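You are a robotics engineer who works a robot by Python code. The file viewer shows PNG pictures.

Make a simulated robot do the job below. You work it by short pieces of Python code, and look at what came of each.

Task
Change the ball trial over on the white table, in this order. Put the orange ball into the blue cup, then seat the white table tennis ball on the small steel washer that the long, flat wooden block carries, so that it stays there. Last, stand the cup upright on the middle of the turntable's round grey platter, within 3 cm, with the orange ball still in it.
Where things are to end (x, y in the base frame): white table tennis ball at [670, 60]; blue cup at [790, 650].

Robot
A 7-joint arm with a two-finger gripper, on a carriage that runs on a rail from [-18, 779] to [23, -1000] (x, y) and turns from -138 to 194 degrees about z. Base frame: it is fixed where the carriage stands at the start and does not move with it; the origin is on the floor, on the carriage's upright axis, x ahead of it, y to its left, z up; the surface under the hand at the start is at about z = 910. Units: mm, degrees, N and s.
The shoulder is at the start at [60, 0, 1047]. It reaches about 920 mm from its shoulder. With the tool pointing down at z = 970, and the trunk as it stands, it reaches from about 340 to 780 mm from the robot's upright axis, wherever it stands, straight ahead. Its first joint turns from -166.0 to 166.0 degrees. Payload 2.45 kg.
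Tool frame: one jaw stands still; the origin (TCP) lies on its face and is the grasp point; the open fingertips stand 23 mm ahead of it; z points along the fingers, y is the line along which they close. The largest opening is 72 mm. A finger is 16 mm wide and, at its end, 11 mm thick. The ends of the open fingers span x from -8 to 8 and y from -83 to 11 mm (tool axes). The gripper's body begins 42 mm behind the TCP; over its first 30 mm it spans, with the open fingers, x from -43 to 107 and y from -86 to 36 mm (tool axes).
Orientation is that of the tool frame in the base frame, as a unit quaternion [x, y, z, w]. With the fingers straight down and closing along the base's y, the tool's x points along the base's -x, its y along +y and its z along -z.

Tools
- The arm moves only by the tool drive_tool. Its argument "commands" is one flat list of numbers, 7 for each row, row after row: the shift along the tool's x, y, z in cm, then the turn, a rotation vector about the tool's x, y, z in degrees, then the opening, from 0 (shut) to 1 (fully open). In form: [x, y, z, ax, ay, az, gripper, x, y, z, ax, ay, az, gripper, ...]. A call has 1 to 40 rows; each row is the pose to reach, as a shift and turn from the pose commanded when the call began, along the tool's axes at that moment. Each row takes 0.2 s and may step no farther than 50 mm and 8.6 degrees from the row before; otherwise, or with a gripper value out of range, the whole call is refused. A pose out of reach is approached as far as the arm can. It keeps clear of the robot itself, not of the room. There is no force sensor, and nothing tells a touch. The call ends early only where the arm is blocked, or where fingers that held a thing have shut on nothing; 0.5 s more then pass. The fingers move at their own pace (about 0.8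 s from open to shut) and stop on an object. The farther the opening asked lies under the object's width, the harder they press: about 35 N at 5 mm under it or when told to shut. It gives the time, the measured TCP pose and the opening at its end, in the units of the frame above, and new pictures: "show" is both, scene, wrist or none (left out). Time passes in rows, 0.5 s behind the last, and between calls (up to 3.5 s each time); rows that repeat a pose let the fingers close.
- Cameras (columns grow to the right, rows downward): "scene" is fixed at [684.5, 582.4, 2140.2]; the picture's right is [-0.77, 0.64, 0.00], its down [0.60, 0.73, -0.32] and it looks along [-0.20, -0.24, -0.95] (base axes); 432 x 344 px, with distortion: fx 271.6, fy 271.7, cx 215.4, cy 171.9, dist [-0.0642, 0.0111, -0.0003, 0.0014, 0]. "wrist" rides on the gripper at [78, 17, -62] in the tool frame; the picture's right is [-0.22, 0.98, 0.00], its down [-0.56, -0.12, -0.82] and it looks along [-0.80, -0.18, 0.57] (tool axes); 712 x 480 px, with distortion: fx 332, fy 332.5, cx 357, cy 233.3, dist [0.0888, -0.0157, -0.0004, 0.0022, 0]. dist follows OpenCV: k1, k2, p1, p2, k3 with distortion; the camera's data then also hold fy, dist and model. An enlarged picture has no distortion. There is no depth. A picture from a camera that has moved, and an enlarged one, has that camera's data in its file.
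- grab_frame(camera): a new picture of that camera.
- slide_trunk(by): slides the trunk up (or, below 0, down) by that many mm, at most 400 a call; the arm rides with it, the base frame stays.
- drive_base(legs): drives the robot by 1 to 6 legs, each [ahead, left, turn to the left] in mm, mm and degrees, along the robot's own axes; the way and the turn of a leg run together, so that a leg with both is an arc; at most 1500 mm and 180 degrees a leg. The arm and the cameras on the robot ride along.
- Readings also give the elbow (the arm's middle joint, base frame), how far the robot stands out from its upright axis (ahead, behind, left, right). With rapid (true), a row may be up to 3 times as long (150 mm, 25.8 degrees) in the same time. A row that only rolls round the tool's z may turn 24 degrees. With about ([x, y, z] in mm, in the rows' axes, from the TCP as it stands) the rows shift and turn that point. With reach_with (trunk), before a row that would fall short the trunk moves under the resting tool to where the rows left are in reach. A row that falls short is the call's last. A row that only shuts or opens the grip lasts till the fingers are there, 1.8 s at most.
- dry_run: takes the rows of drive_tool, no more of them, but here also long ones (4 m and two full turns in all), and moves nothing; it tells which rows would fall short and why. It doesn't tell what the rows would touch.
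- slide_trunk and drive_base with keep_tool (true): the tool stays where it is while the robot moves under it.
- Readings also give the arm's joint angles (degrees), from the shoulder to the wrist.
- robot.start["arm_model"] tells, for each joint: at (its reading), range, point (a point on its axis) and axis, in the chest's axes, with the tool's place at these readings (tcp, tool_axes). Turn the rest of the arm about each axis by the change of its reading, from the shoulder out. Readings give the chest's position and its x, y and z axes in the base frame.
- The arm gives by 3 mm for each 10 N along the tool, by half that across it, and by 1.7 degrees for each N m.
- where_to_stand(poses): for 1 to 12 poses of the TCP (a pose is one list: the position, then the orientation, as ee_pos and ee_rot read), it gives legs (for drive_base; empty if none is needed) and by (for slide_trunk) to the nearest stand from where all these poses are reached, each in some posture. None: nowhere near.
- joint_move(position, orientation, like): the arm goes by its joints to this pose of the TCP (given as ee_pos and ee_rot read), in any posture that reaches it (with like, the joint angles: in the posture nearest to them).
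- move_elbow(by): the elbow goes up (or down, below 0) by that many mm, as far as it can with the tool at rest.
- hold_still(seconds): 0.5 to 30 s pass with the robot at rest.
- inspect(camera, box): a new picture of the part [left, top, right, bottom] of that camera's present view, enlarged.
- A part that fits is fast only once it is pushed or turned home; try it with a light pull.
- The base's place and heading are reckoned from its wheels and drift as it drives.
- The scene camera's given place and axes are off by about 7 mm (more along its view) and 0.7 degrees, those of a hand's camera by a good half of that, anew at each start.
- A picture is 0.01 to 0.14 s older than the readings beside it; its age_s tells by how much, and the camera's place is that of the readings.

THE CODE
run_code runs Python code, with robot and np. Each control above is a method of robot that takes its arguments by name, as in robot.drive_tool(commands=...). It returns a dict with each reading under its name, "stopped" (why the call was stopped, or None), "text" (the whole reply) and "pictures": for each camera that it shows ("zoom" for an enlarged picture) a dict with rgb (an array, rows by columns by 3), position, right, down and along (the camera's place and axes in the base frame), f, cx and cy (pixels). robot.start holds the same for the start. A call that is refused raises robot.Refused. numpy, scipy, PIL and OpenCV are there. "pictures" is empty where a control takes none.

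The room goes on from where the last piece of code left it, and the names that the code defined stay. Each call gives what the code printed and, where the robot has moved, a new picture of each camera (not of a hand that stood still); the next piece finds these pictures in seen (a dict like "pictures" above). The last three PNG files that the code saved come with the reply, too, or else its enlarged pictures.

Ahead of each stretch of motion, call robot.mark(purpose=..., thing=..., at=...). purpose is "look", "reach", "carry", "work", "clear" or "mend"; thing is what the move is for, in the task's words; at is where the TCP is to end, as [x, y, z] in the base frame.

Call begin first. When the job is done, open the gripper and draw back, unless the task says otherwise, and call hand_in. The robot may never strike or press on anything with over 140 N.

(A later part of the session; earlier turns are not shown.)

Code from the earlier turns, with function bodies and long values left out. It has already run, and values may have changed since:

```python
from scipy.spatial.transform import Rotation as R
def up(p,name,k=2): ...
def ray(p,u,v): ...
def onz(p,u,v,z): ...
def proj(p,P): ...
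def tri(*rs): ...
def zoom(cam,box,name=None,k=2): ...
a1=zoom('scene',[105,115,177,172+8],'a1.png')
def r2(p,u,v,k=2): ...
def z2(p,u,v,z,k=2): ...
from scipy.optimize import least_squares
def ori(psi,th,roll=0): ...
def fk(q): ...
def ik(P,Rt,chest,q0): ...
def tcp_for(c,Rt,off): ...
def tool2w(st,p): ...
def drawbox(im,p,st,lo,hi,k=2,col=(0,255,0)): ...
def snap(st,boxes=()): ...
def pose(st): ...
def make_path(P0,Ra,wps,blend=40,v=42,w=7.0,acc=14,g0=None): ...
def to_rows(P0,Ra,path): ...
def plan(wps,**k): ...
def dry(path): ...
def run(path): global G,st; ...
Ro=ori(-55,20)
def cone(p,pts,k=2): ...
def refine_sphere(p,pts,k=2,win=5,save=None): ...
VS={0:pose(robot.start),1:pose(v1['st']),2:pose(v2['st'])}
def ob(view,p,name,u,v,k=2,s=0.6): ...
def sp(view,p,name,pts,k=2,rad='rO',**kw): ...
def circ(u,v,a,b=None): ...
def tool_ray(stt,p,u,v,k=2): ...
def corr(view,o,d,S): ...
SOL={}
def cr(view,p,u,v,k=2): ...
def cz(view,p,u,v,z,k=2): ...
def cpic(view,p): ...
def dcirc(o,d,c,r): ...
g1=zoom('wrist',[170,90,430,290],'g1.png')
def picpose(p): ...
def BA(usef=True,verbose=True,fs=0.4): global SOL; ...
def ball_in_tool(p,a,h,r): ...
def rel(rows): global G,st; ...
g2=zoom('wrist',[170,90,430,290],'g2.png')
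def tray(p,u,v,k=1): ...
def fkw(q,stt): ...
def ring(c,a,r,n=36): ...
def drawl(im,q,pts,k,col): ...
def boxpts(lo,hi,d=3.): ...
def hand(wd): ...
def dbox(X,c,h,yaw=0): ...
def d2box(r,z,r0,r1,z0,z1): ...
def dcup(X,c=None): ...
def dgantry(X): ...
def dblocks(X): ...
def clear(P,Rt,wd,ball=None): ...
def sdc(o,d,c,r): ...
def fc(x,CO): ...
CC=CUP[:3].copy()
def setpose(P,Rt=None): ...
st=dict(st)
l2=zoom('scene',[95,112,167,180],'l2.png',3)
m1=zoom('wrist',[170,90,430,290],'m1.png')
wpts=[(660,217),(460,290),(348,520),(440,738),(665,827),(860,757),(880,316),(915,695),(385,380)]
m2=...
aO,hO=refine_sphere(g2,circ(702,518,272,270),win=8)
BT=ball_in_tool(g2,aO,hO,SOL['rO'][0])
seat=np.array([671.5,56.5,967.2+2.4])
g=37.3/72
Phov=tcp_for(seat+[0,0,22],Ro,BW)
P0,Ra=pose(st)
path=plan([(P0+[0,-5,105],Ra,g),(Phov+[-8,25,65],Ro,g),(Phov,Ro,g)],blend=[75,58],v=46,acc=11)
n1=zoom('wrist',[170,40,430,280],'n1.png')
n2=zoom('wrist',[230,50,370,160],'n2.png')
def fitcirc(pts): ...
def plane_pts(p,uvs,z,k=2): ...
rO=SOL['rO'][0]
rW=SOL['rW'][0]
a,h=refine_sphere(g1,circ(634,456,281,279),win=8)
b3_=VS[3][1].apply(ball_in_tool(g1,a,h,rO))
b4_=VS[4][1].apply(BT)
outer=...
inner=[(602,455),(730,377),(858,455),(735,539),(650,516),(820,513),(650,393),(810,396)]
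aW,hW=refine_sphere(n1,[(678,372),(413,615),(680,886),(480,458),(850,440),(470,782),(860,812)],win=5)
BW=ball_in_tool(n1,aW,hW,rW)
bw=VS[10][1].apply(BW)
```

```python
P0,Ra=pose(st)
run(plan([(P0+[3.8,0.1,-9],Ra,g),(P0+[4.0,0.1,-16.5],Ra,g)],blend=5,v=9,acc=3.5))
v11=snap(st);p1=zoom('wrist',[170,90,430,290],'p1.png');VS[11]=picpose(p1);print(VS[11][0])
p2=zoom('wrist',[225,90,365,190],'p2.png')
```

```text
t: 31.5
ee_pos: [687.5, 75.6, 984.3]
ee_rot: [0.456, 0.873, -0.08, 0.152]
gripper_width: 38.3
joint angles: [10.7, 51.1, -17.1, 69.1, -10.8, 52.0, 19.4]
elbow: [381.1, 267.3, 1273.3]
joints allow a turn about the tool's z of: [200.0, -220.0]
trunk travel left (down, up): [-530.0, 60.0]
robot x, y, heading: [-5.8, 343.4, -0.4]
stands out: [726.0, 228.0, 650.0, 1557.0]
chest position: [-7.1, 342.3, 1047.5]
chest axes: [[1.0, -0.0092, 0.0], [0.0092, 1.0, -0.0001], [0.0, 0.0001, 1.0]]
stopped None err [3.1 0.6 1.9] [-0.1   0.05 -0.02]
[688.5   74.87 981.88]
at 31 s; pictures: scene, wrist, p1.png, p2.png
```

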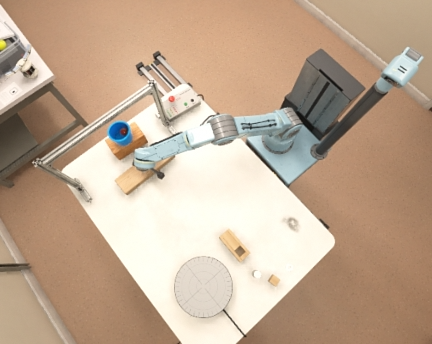

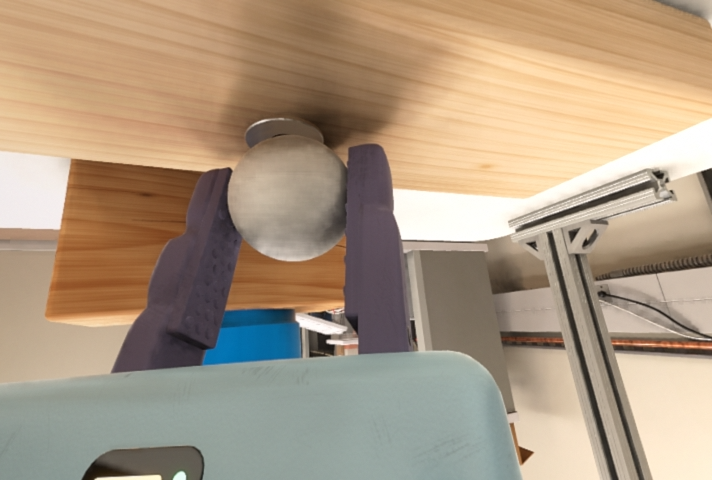

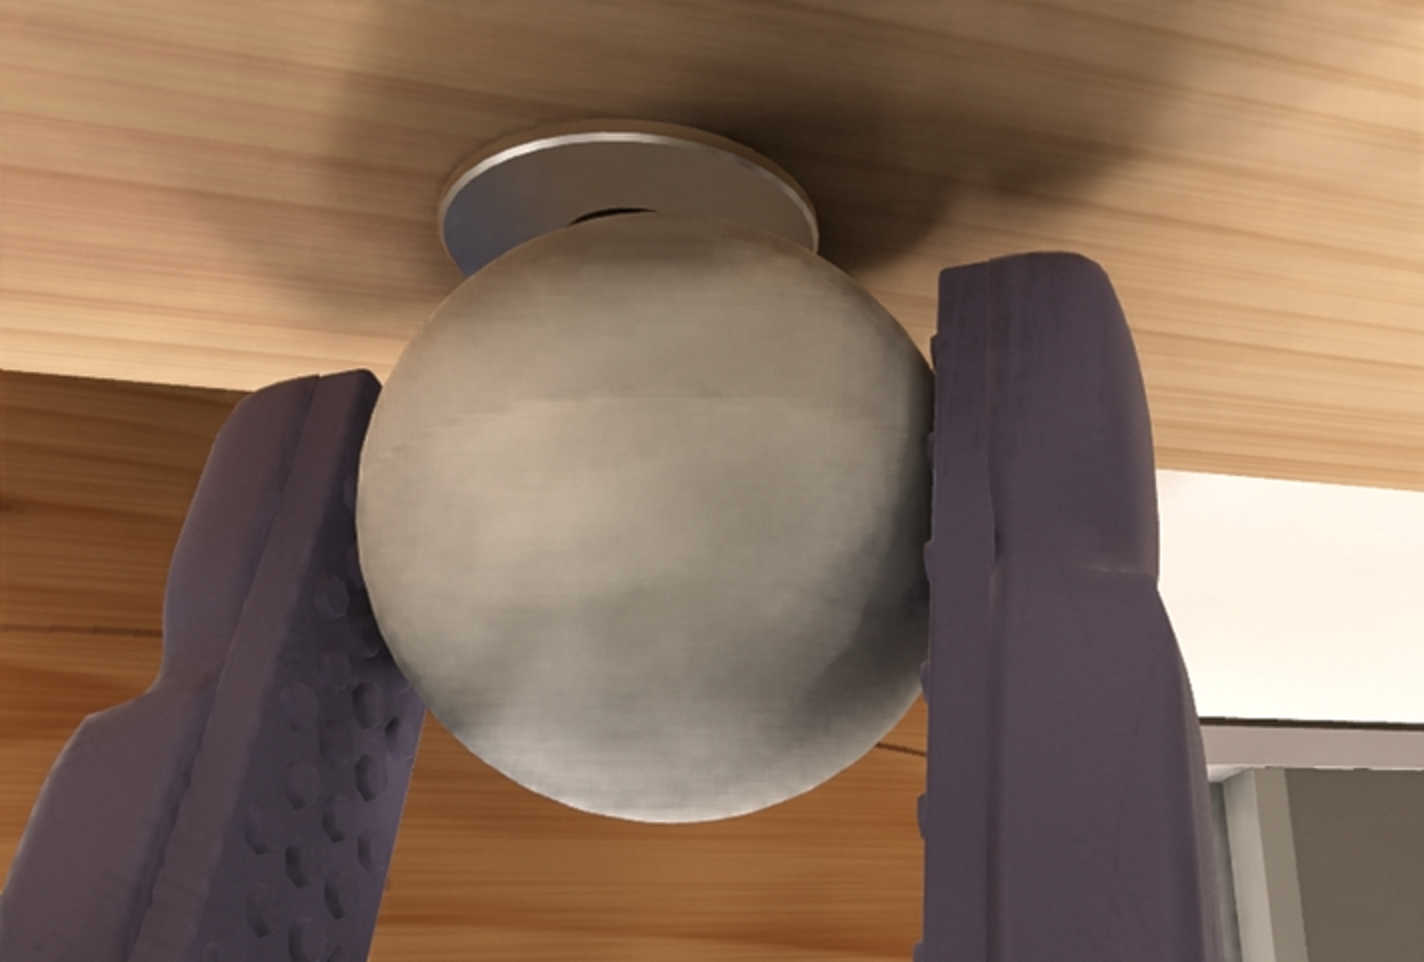

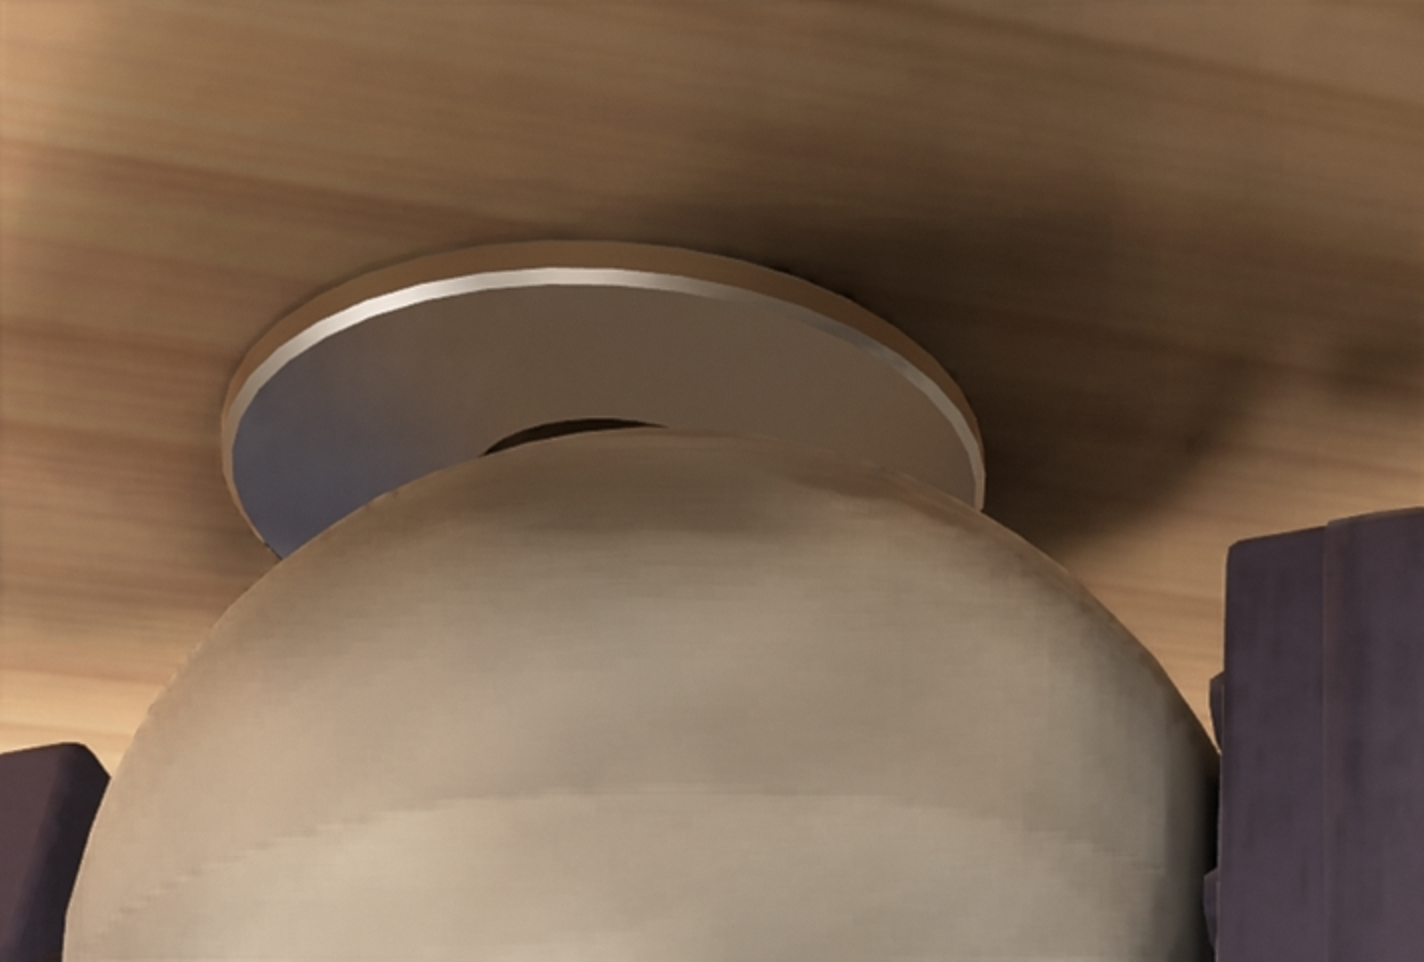

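```python
def washer_fit(p,uvs):
    s=least_squares(lambda x:np.linalg.norm(plane_pts(p,uvs,x[2])[:,:2]-x[:2],axis=1)-12.65,[-14,-17,-32]);return s.x,np.abs(s.fun).max()
wc,e=washer_fit(p2,[(232,455),(250,403),(320,339),(430,299),(575,283),(700,296),(850,346),(930,402),(975,490),(247,515),(280,557)])
aW,hW=refine_sphere(p1,[(u+10,v) for u,v in wpts],win=10);bw=VS[11][1].apply(ball_in_tool(p1,aW,hW,rW))
dd=wc+[0,0,np.sqrt(rW**2-25)]-bw;print(wc,e,bw,dd,VS[11][1].inv().apply(dd))
```

```text
[-16.85 -18.05 -33.29] 0.06766502990876866 [-14.5  -17.11 -12.33] [-2.34 -0.94 -1.55] [ 1.06 -2.46  1.27]
at 31 s; pictures: none, as the robot has not moved
```

```python
t_=VS[11][1].inv().apply(dd)/10
rel([list(t_)+[0,0,0,g]])
q1=zoom('wrist',[170,90,430,290],'q1.png');VS[12]=picpose(q1);print(VS[12][0])
q2=zoom('wrist',[225,90,365,190],'q2.png')
```

```text
t: 32.0
ee_pos: [684.5, 73.6, 981.6]
ee_rot: [0.457, 0.873, -0.081, 0.151]
gripper_width: 38.3
joint angles: [10.9, 50.8, -17.1, 69.8, -10.6, 51.4, 19.4]
elbow: [383.1, 264.3, 1272.5]
joints allow a turn about the tool's z of: [210.0, -220.0]
trunk travel left (down, up): [-530.0, 60.0]
robot x, y, heading: [-5.8, 343.3, -0.4]
stands out: [723.0, 228.0, 650.0, 1557.0]
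chest position: [-7.2, 342.3, 1047.5]
chest axes: [[1.0, -0.0092, 0.0001], [0.0092, 1.0, -0.0001], [-0.0001, 0.0001, 1.0]] 
stopped None
[685.22  72.15 982.02]
at 32 s; pictures: scene, wrist, q1.png, q2.png
```

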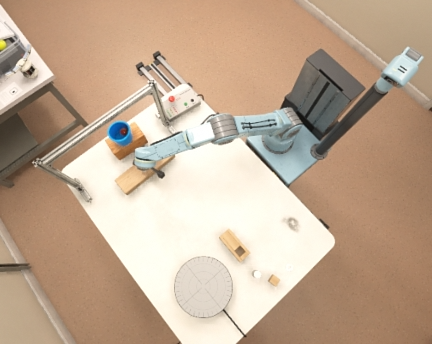

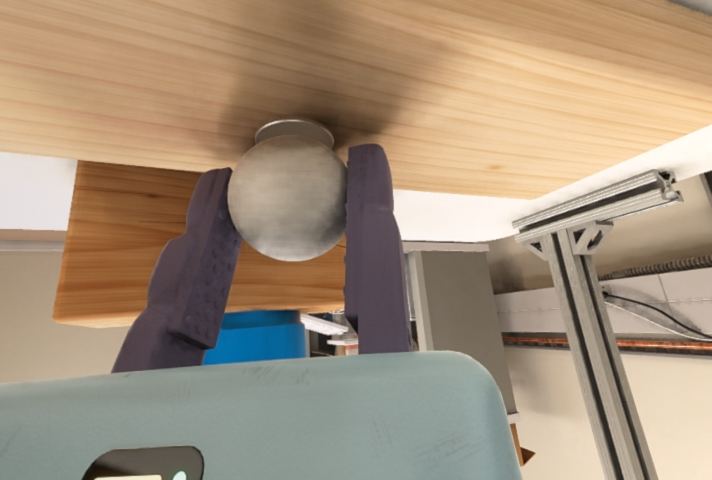

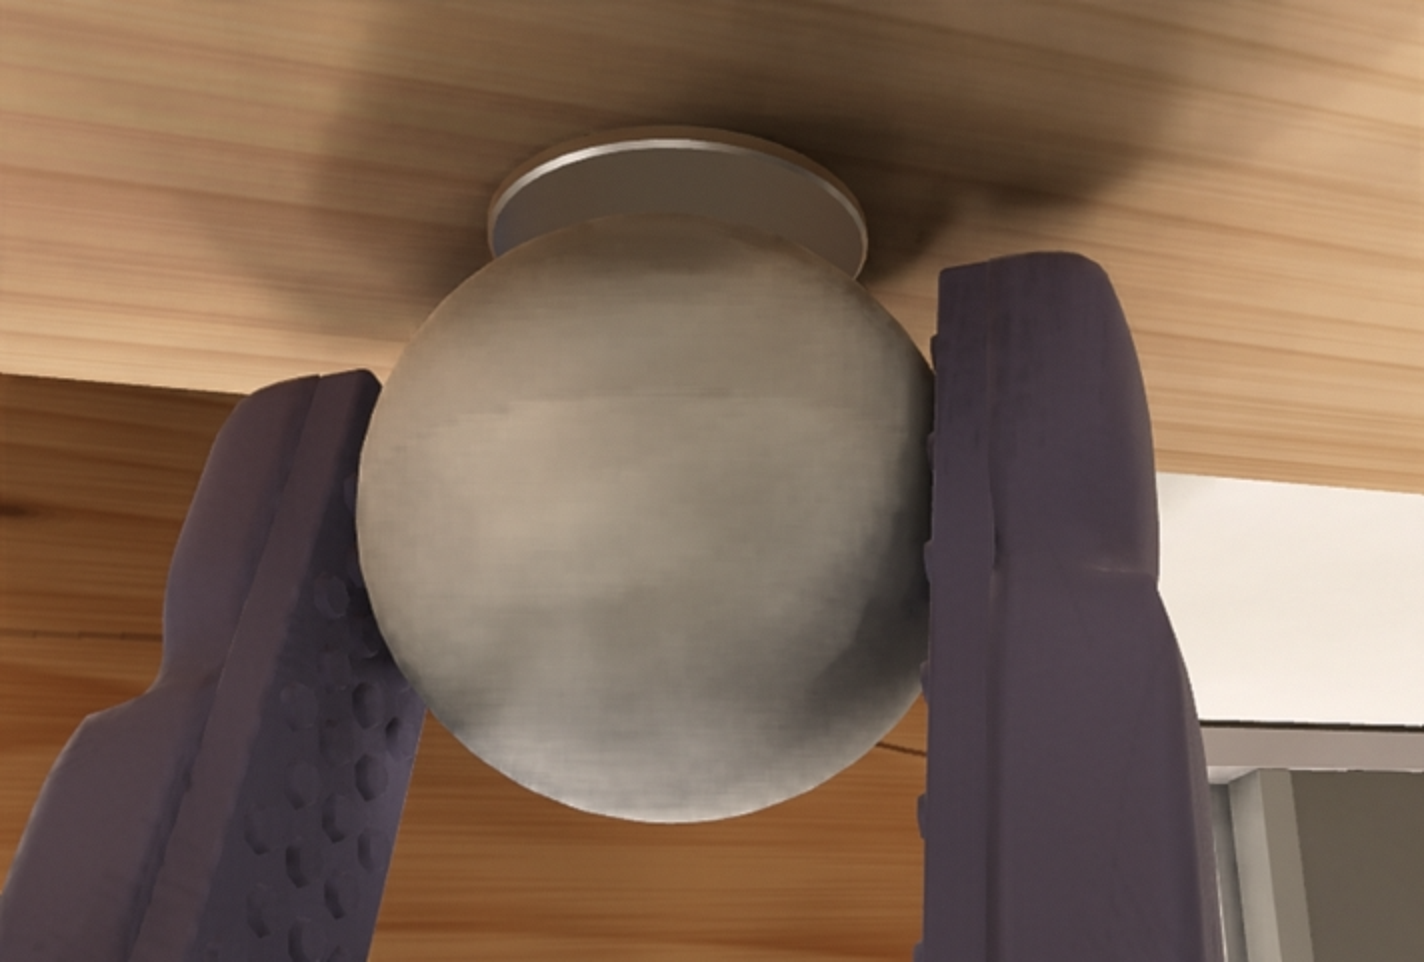

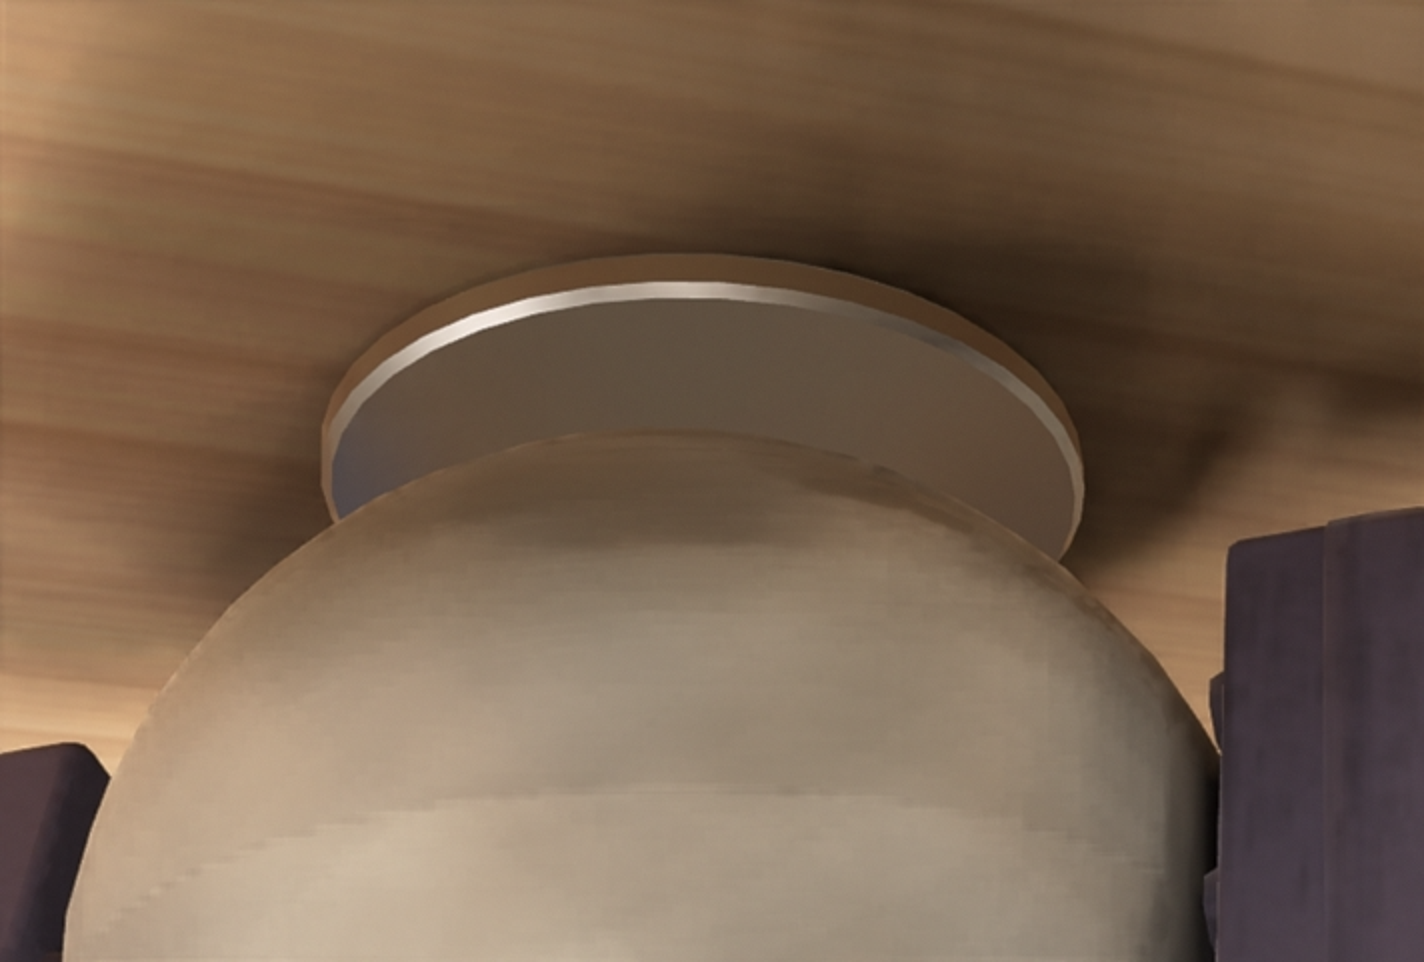

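```python
wc,e=washer_fit(q2,[(332,470),(350,419),(420,355),(530,313),(680,297),(800,309),(950,359),(1030,417),(1074,490),(340,517),(1056,558)])
aW,hW=refine_sphere(q1,[(u+10,v) for u,v in wpts],win=10);bw=VS[12][1].apply(ball_in_tool(q1,aW,hW,rW))
dd=wc+[0,0,np.sqrt(rW**2-25)]-bw;print(wc,e,bw,dd,VS[12][1].inv().apply(dd))
```

```text
[-13.89 -16.36 -32.25] 0.13184382094793712 [-14.54 -17.06 -12.28] [ 0.65  0.7  -0.56] [0.38 0.93 0.46]
at 32 s; pictures: none, as the robot has not moved
```

```python
P0,Ra=pose(st);yv=Ra.apply([0,1,0])
seq=[(0,0,44),(1.2,0,48),(3.5,1.5,52),(5.5,8,52),(6.5,22,52),(7,38,52),(7,48,52)]
path=[(P0+yv*a+[0,0,b],Ra,c/72) for a,b,c in seq]
robot.mark(purpose='clear',thing='white table tennis ball',at=[float(x) for x in path[-1][0]])
run(path)
r1=zoom('wrist',[200,0,430,190],'r1.png');VS[13]=picpose(r1);print(VS[13][0])
```

```text
t: 34.0
ee_pos: [690.2, 76.1, 1028.7]
ee_rot: [0.457, 0.873, -0.081, 0.151]
gripper_width: 51.7
joint angles: [10.5, 48.8, -17.8, 65.2, -12.9, 59.4, 16.7]
elbow: [375.9, 269.6, 1288.0]
joints allow a turn about the tool's z of: [210.0, -210.0]
trunk travel left (down, up): [-530.0, 60.0]
robot x, y, heading: [-5.8, 343.4, -0.4]
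stands out: [728.0, 228.0, 650.0, 1557.0]
chest position: [-7.1, 342.2, 1047.5]
chest axes: [[1.0, -0.0092, 0.0], [0.0092, 1.0, 0.0], [0.0, 0.0, 1.0]]
stopped None err [-0.05 -1.49 -0.88] [0. 0. 0.]
[ 691.11   75.66 1030.59]
at 34 s; pictures: scene, wrist, r1.png
```

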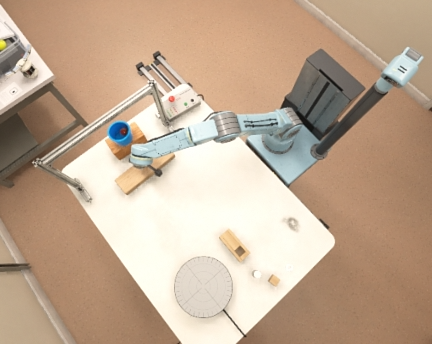

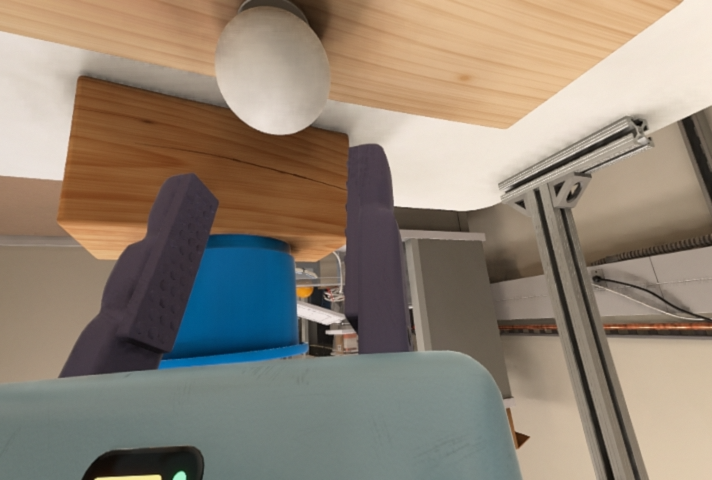

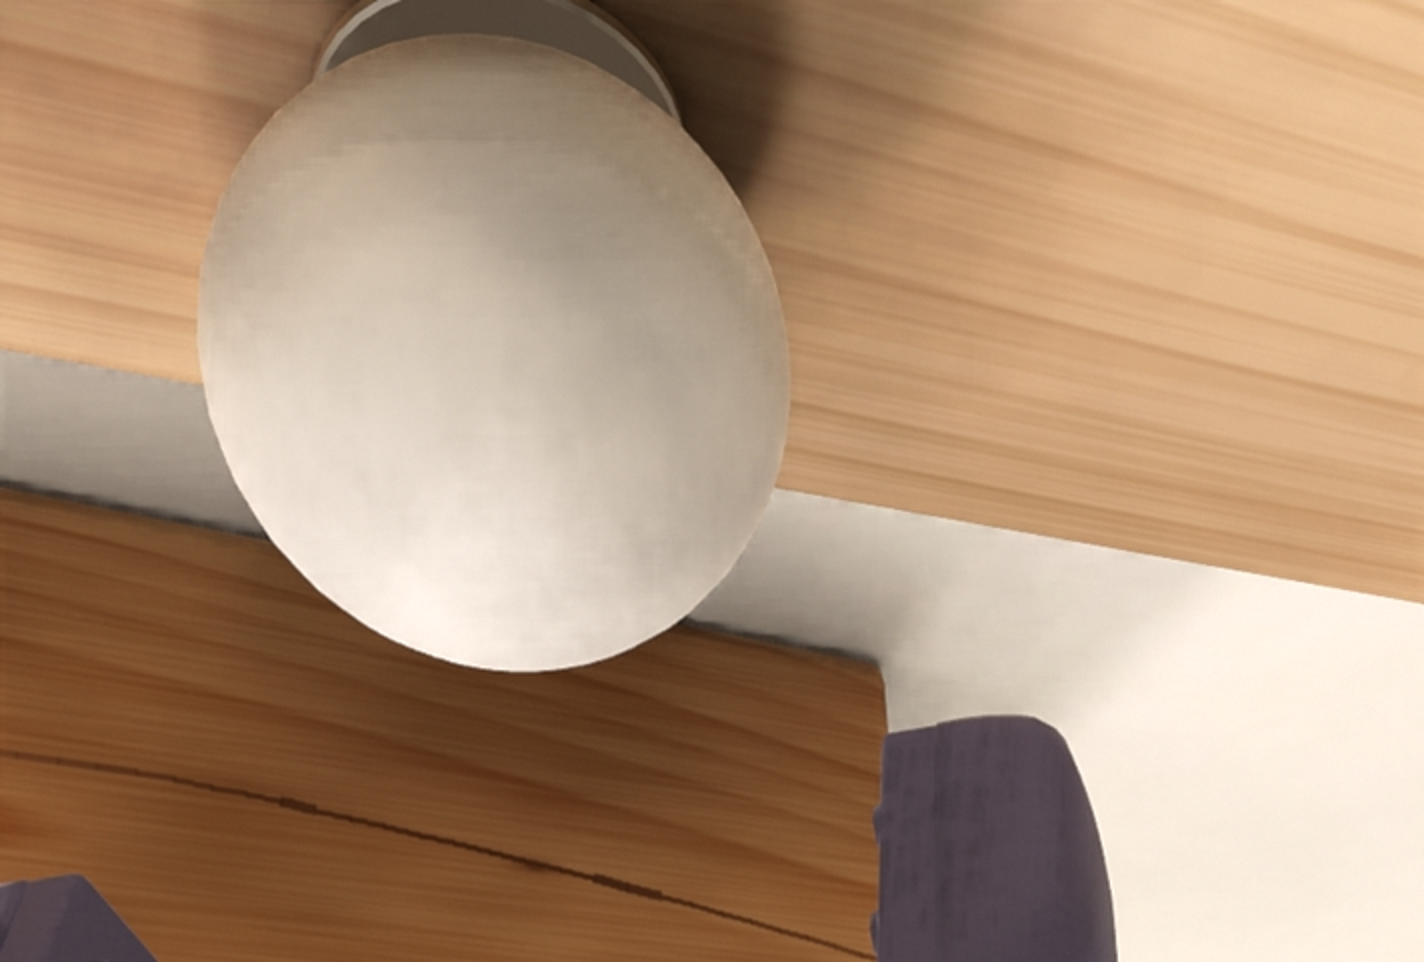

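```python
a,h=refine_sphere(r1,[(465,33),(198,330),(525,672),(790,380),(680,122),(313,80),(270,540),(700,605)],win=5);print('white ball',VS[13][0]+VS[13][1].apply(ball_in_tool(r1,a,h,rW)))
# did the cup shift? compare scene views
print(fitcirc([cz('s',a1,u,v,1073.3) for u,v in [(96,178),(203,81),(303,165),(195,264)]]),fitcirc([cz('s',l2,u,v,1073.3,3) for u,v in [(320,300),(472,158),(615,280),(460,423)]]))
psi,th=-62,35
Rc=ori(psi,th);fw=np.array([np.cos(np.radians(psi)),np.sin(np.radians(psi)),0]);yv=Rc.apply([0,1,0]);zv=Rc.apply([0,0,1])
L=19.5
def cupgrasp(C,gap=0): return C+yv*(50.85+1.2+gap)+fw*(-4.0)+zv*(L-23.3)
Pc=cupgrasp(CC);PcPre=cupgrasp(CC,6)+np.array([0,0,30])-fw*14
gc=34/72
st=dict(st);setpose([690.7,76.2,1029.7])
path=plan([(np.array([694,55,1108.]),ori(-59,29),44/72),(PcPre,Rc,gc)],blend=60,v=36,acc=10)
for P,Rt,gg in path: print(P,clear(P,Rt,gg*72+2))
print(Pc,clear(Pc,Rc,34),clear(Pc,Rc,11))
dry(path)
```

```text
white ball [672.18  54.46 969.28]
(array([667.55, -91.59]), np.float64(42.7932278442727), np.float64(0.27238283306372324)) (array([667.16, -92.85]), np.float64(43.02742831269209), np.float64(0.0831338219761264))
[ 690.89   74.98 1034.2 ] {'cup_fix': 111.9, 'cup_mov': 73.9, 'cup_body': 70.2, 'cup_cam': 183.8, 'beam': 132.2, 'blocks': 60.3}
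[ 691.46   71.33 1047.68] {'cup_fix': 107.7, 'cup_mov': 70.8, 'cup_body': 71.6, 'cup_cam': 180.5, 'beam': 131.1, 'blocks': 73.9}
[ 692.6    63.94 1068.41] {'cup_fix': 94.7, 'cup_mov': 59.9, 'cup_body': 77.2, 'cup_cam': 174.7, 'beam': 114.2, 'blocks': 84.1}
[ 694.99   48.28 1089.84] {'cup_fix': 77.6, 'cup_mov': 42.9, 'cup_body': 83.3, 'cup_cam': 162.2, 'beam': 92.6, 'blocks': 91.2}
[ 698.63   24.35 1103.41] {'cup_fix': 57.1, 'cup_mov': 24.5, 'cup_body': 84.2, 'cup_cam': 141.7, 'beam': 69.8, 'blocks': 91.4}
[ 702.98   -4.43 1107.19] {'cup_fix': 36.1, 'cup_mov': 10.9, 'cup_body': 73.9, 'cup_cam': 114.9, 'beam': 50.6, 'blocks': 86.5}
[ 706.46  -27.48 1106.88] {'cup_fix': 21.8, 'cup_mov': 9.6, 'cup_body': 62.4, 'cup_cam': 92.9, 'beam': 35.1, 'blocks': 84.9}
[ 708.55  -41.3  1106.69] {'cup_fix': 14.0, 'cup_mov': 16.3, 'cup_body': 57.5, 'cup_cam': 79.9, 'beam': 24.7, 'blocks': 84.8}
[ 709.25  -45.91 1106.63] {'cup_fix': 12.1, 'cup_mov': 19.2, 'cup_body': 56.3, 'cup_cam': 75.6, 'beam': 21.2, 'blocks': 84.8}
[ 710.52  -61.09 1076.63] {'cup_fix': 0.4, 'cup_mov': 17.1, 'cup_body': 25.5, 'cup_cam': 53.2, 'beam': 29.1, 'blocks': 54.8} {'cup_fix': 0.4, 'cup_mov': -0.8, 'cup_body': 25.5, 'cup_cam': 53.2, 'beam': 29.1, 'blocks': 54.8}
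9 every row is in reach
at 34 s; pictures: scene, wrist
```

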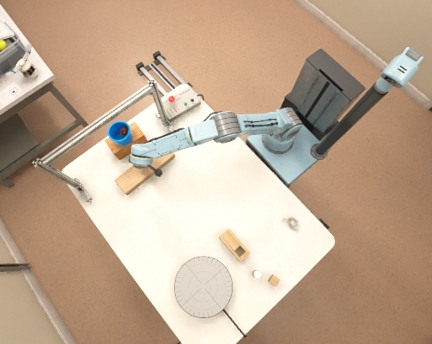

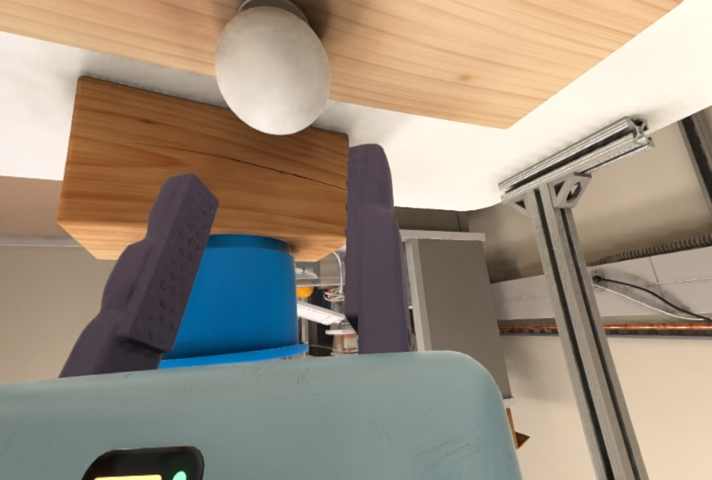

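```python
path=plan([(np.array([694,55,1120.]),ori(-59,29),42/72),(PcPre,Rc,gc)],blend=62,v=36,acc=10)
robot.mark(purpose='reach',thing='blue cup',at=[float(x) for x in Pc])
run(path)
v14=snap(st);s1=zoom('wrist',[0,30,420,310],'s1.png');VS[14]=picpose(s1);print(VS[14][0])
s2=zoom('scene',[85,100,165,165],'s2.png',3)
```

```text
t: 36.5
ee_pos: [709.1, -45.2, 1106.7]
ee_rot: [0.489, 0.82, -0.151, 0.257]
gripper_width: 35.4
joint angles: [17.5, 54.9, -23.8, 43.6, -16.5, 63.4, 17.2]
elbow: [383.7, 217.8, 1254.0]
joints allow a turn about the tool's z of: [180.0, -200.0]
trunk travel left (down, up): [-530.0, 60.0]
robot x, y, heading: [-5.8, 343.3, -0.4]
stands out: [741.0, 228.0, 650.0, 1557.0]
chest position: [-7.2, 342.3, 1047.5]
chest axes: [[1.0, -0.0092, 0.0001], [0.0092, 1.0, 0.0], [-0.0001, 0.0, 1.0]]
stopped None err [-0.15  0.71  0.07] [ 0.38 -0.03  0.45]
[ 709.17  -44.79 1107.41]
at 36 s; pictures: scene, wrist, s1.png, s2.png
```

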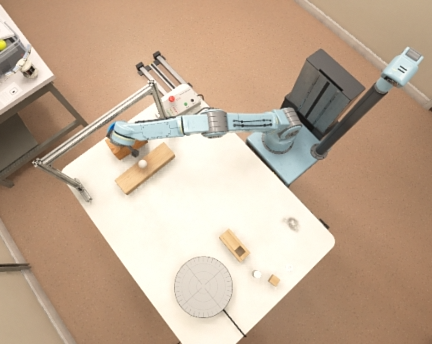

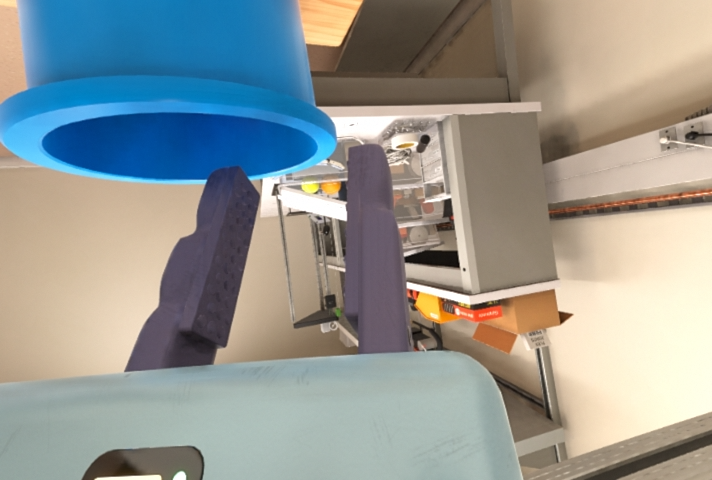

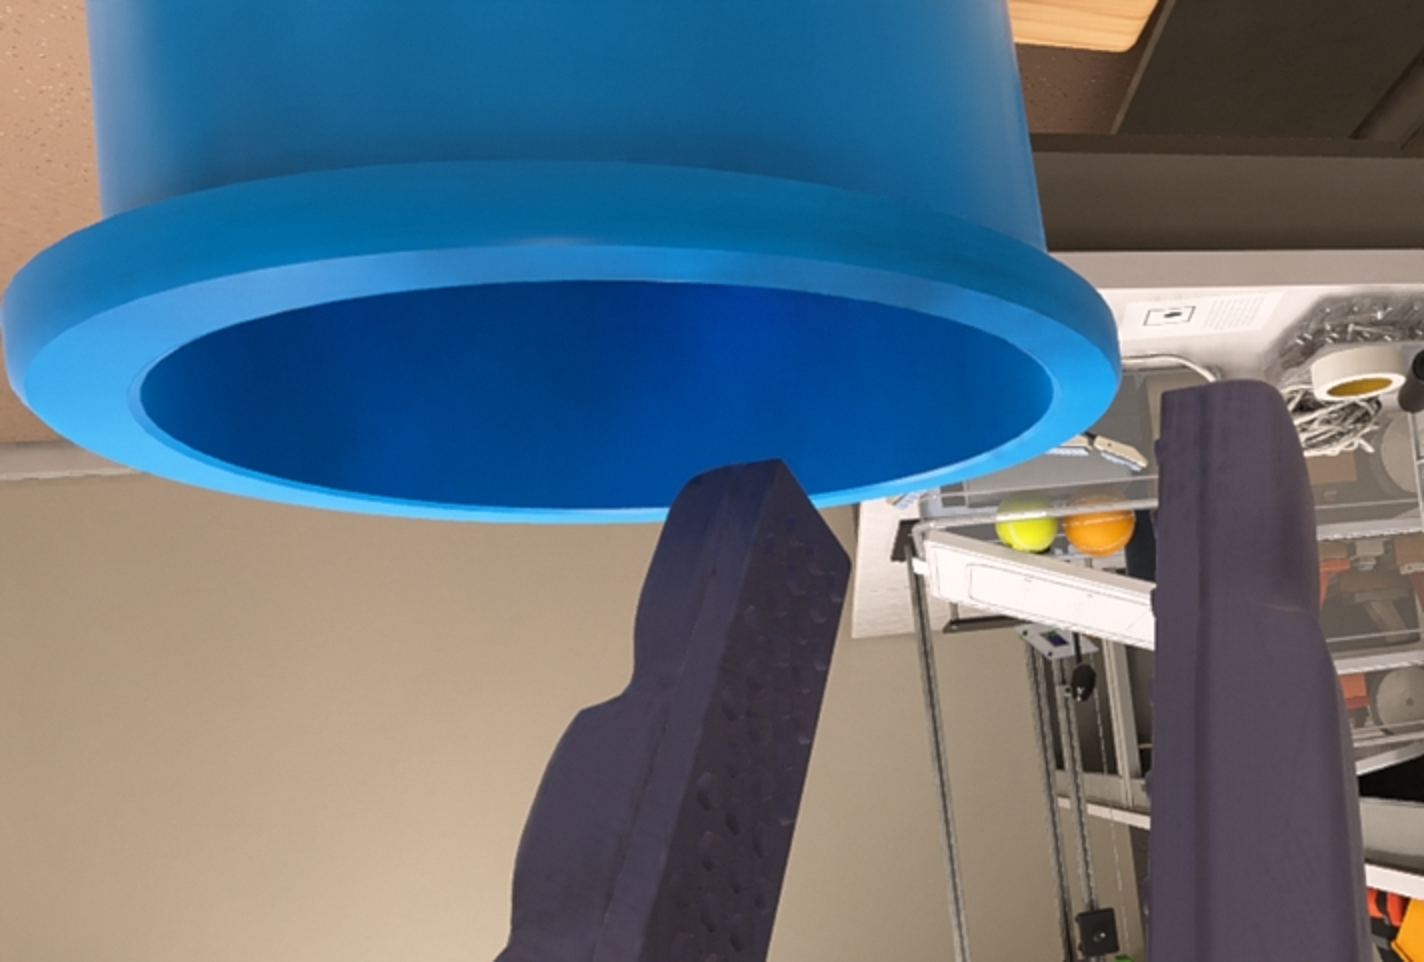

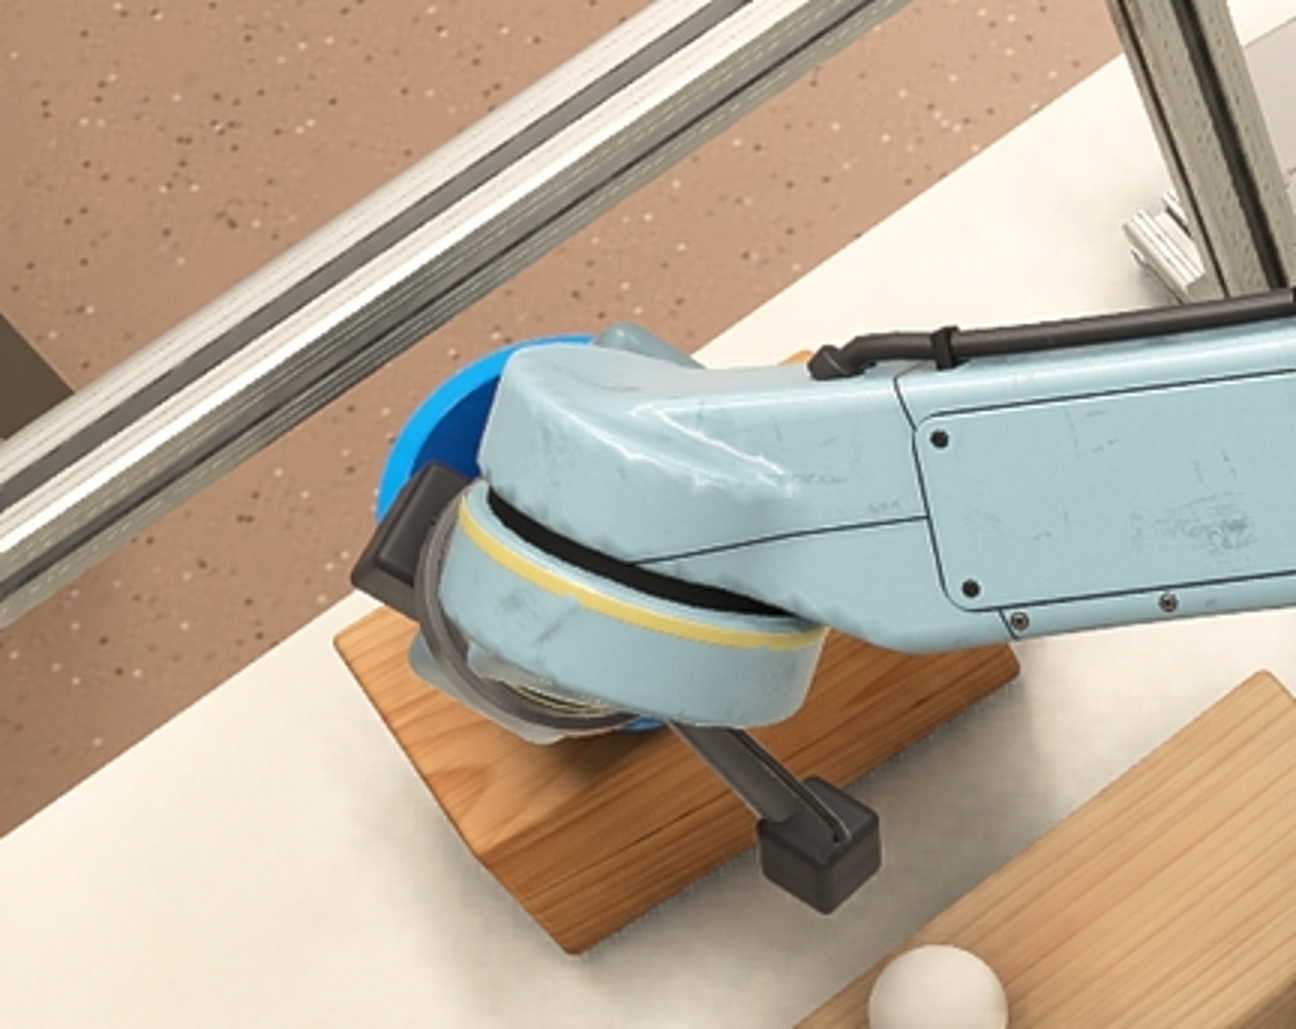

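```python
def wray(p,u,v,k=2):
    P,Rt=picpose(p);o,d=tray(p,u,v,k);return P+Rt.apply(o),Rt.apply(d)
C14=[('in',wray(s1,*x)) for x in [(141,397),(1054,390),(250,315),(420,286),(620,280),(820,293),(970,327),(250,473),(450,504),(640,508),(900,479),(1000,445)]]+\
   [('top',wray(s1,*x)) for x in [(130,470),(300,507),(550,522),(900,495),(1060,445),(40,418)]]+[('lipb',wray(s1,*x)) for x in [(103,220),(300,174),(560,160),(800,182),(1047,253),(1105,303),(15,275)]]
s=least_squares(lambda x:fc([x[0],x[1],x[2],x[2]-5.2,0,50.84,42.82,39],C14),CC);print(s.x,s.fun);CC2=s.x
Pc=cupgrasp(CC2,0.8);print(Pc,Pc-VS[14][0])
# scene check of platter and path over the table
for nm in ('plat','cyl','h1'):print(nm,SOL[nm])
```

```text
[ 667.14  -91.85 1074.47] [-0.12  0.1   0.28  0.1  -0.13 -0.06 -0.07  0.19 -0.09 -0.23 -0.14 -0.27
  0.33  0.39  0.07  0.25  0.06 -0.39  0.02  0.05  0.12  0.04  0.15 -0.17
 -0.08]
[ 710.9   -61.58 1077.58] [  1.73 -16.79 -29.83]
plat [784.23 645.49 964.66]
cyl [582.64 750.49 970.41]
h1 [558.61 617.72 939.7 ]
at 36 s; pictures: none, as the robot has not moved
```

```python
st=dict(st);setpose(*VS[14])
robot.mark(purpose='reach',thing='blue cup',at=[float(x) for x in Pc])
path=plan([(Pc+yv*4-zv*7,Rc,gc),(Pc,Rc,26/72)],blend=5,v=15,acc=5)
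path.append((Pc,Rc,0.0))
run(path)
v15=snap(st);t1=zoom('wrist',[0,30,420,310],'t1.png');VS[15]=picpose(t1);print(VS[15][0])
t2=zoom('scene',[85,100,165,165],'t2.png',3)
```

```text
t: 38.5
ee_pos: [711.9, -61.5, 1075.6]
ee_rot: [0.491, 0.816, -0.158, 0.26]
gripper_width: 10.9
joint angles: [18.6, 57.7, -23.8, 43.2, -15.8, 60.2, 18.8]
elbow: [387.4, 209.8, 1235.7]
joints allow a turn about the tool's z of: [170.0, -200.0]
trunk travel left (down, up): [-530.0, 60.0]
robot x, y, heading: [-5.8, 343.3, -0.4]
stands out: [744.0, 228.0, 650.0, 1557.0]
chest position: [-7.2, 342.3, 1047.5]
chest axes: [[1.0, -0.0093, 0.0001], [0.0093, 1.0, 0.0], [-0.0001, 0.0, 1.0]]
stopped None err [ 1.    0.08 -1.98] [-0.45 -0.08 -0.12]
[ 712.33  -62.17 1077.29]
at 39 s; pictures: scene, wrist, t1.png, t2.png
```

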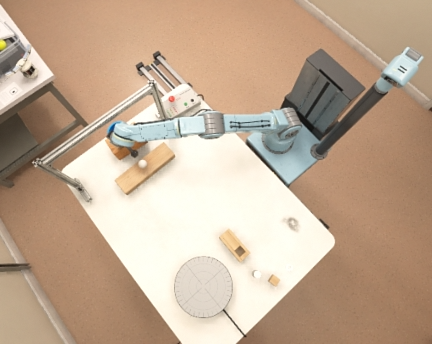

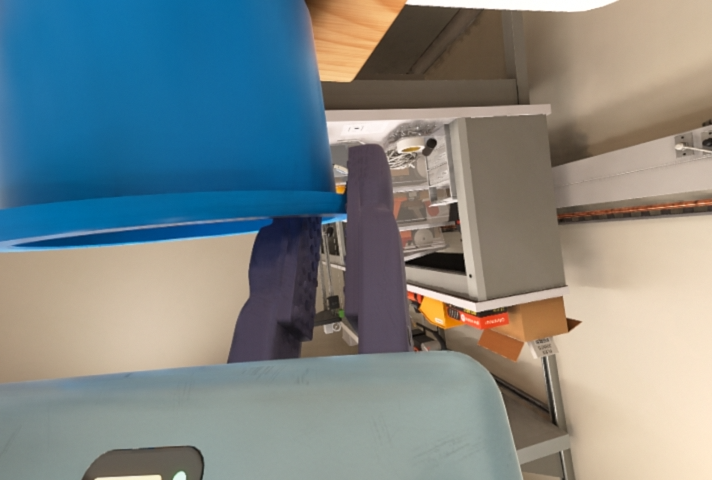

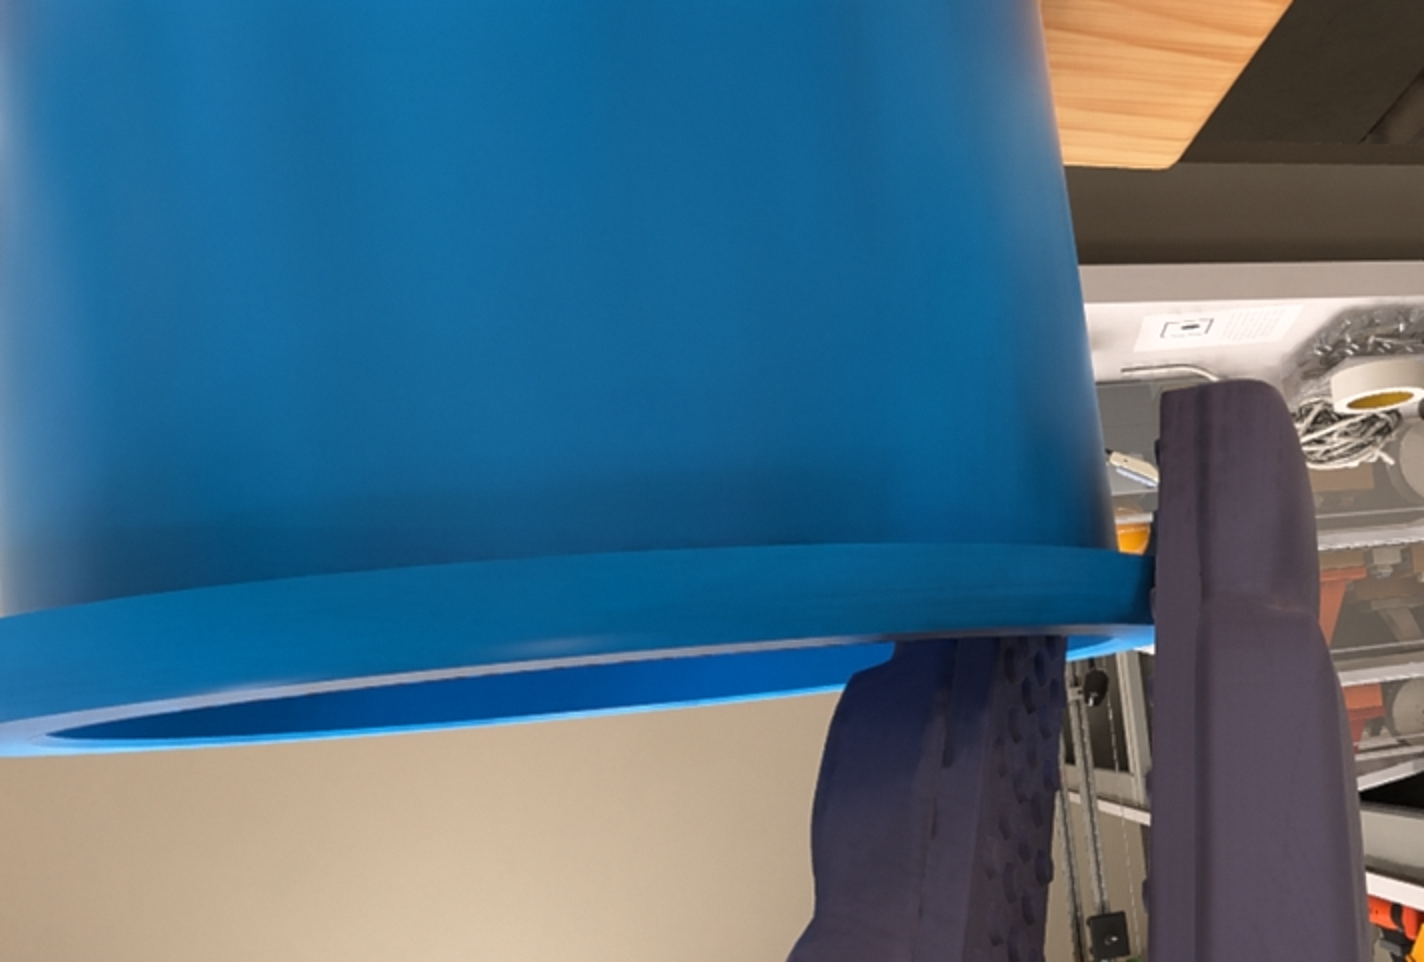

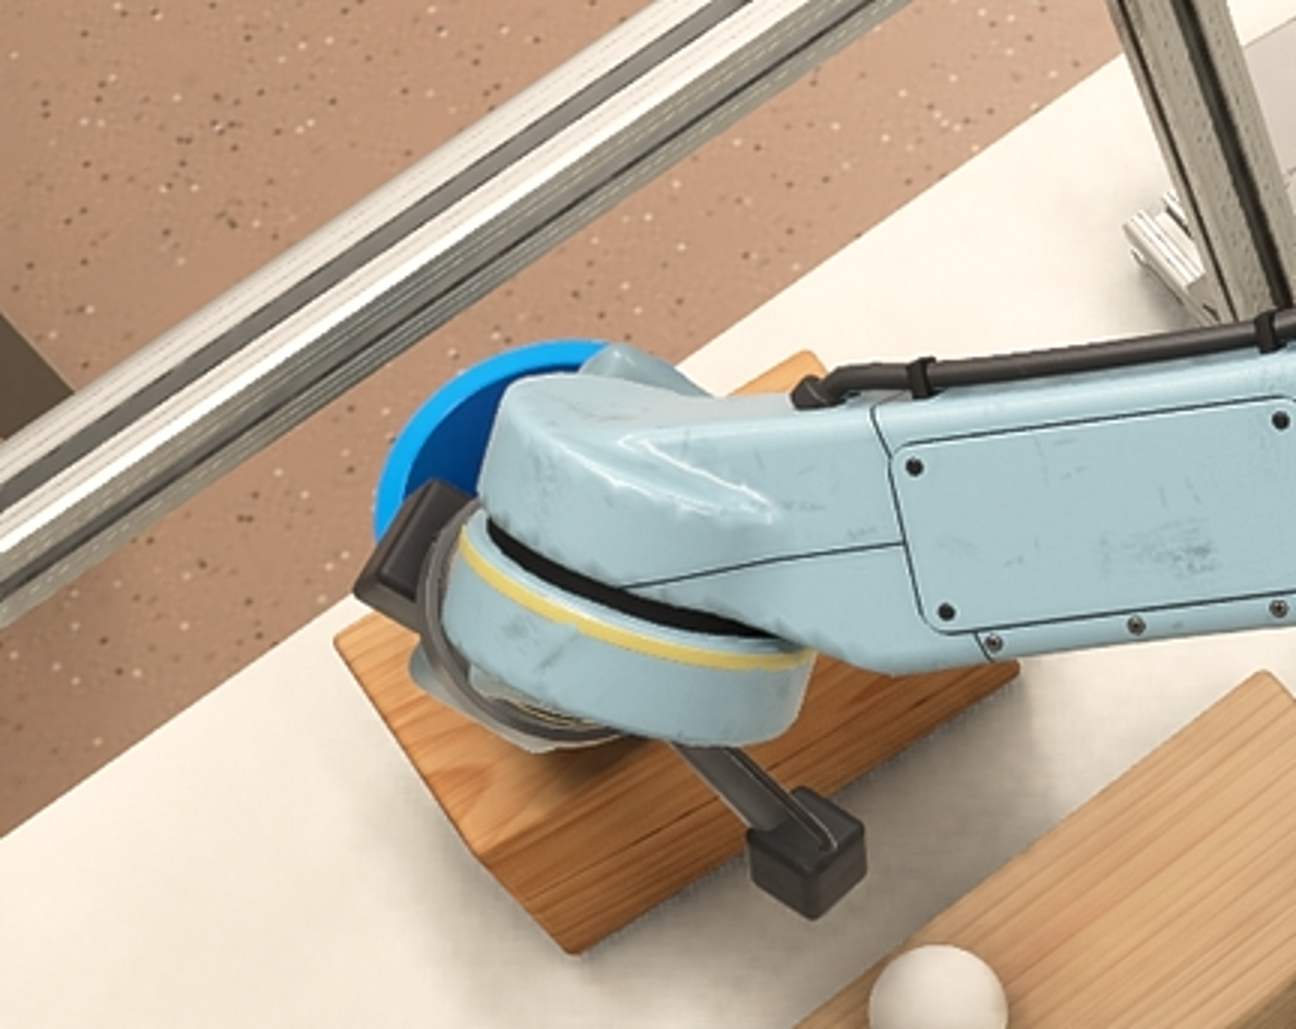

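```python
st=dict(st);setpose([712.1,-61.8,1076.6]);Pgr,Rgr=pose(st)
yv=Rgr.apply([0,1,0]);fw=np.cross(yv,[0,0,1])
cupOff=Rgr.inv().apply(np.array([668.8,-90.8,1074.0])-Pgr);print(cupOff)
Rp=R.from_euler('z',80,degrees=True)*Rgr
Pplace=tcp_for([785.5,646.5,964.7+75.5],Rp,cupOff);print(Pplace)
robot.mark(purpose='carry',thing='blue cup',at=[float(x) for x in Pplace])
Pl=Pgr+[-3,14,25]
print(clear(Pl,Rgr,11))
run(plan([(Pgr+[0,1,10],Rgr,0),(Pl,Rgr,0)],blend=7,v=12,acc=4))
v16=snap(st);u1=zoom('wrist',[0,30,420,310],'u1.png');VS[16]=picpose(u1);print(VS[16][0])
```

```text
[ -2.8  -51.83   5.35]
[ 764.46  694.18 1042.8 ]
{'cup_fix': 7.7, 'cup_mov': 4.3, 'cup_body': 51.0, 'cup_cam': 71.6, 'beam': 23.4, 'blocks': 79.8}
t: 40.0
ee_pos: [708.3, -48.6, 1100.3]
ee_rot: [0.492, 0.816, -0.156, 0.259]
gripper_width: 9.0
joint angles: [17.3, 55.1, -24.3, 44.3, -16.5, 62.1, 18.3]
elbow: [383.8, 220.2, 1247.8]
joints allow a turn about the tool's z of: [180.0, -200.0]
trunk travel left (down, up): [-530.0, 60.0]
robot x, y, heading: [-5.8, 343.3, -0.4]
stands out: [741.0, 228.0, 650.0, 1557.0]
chest position: [-7.0, 342.2, 1047.5]
chest axes: [[1.0, -0.0092, -0.0001], [0.0092, 1.0, 0.0001], [0.0001, -0.0001, 1.0]]
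stopped None err [-0.8 -0.8 -1.3] [ 0.27 -0.04 -0.05]
[ 708.72  -49.54 1101.57]
at 40 s; pictures: scene, wrist, u1.png
```

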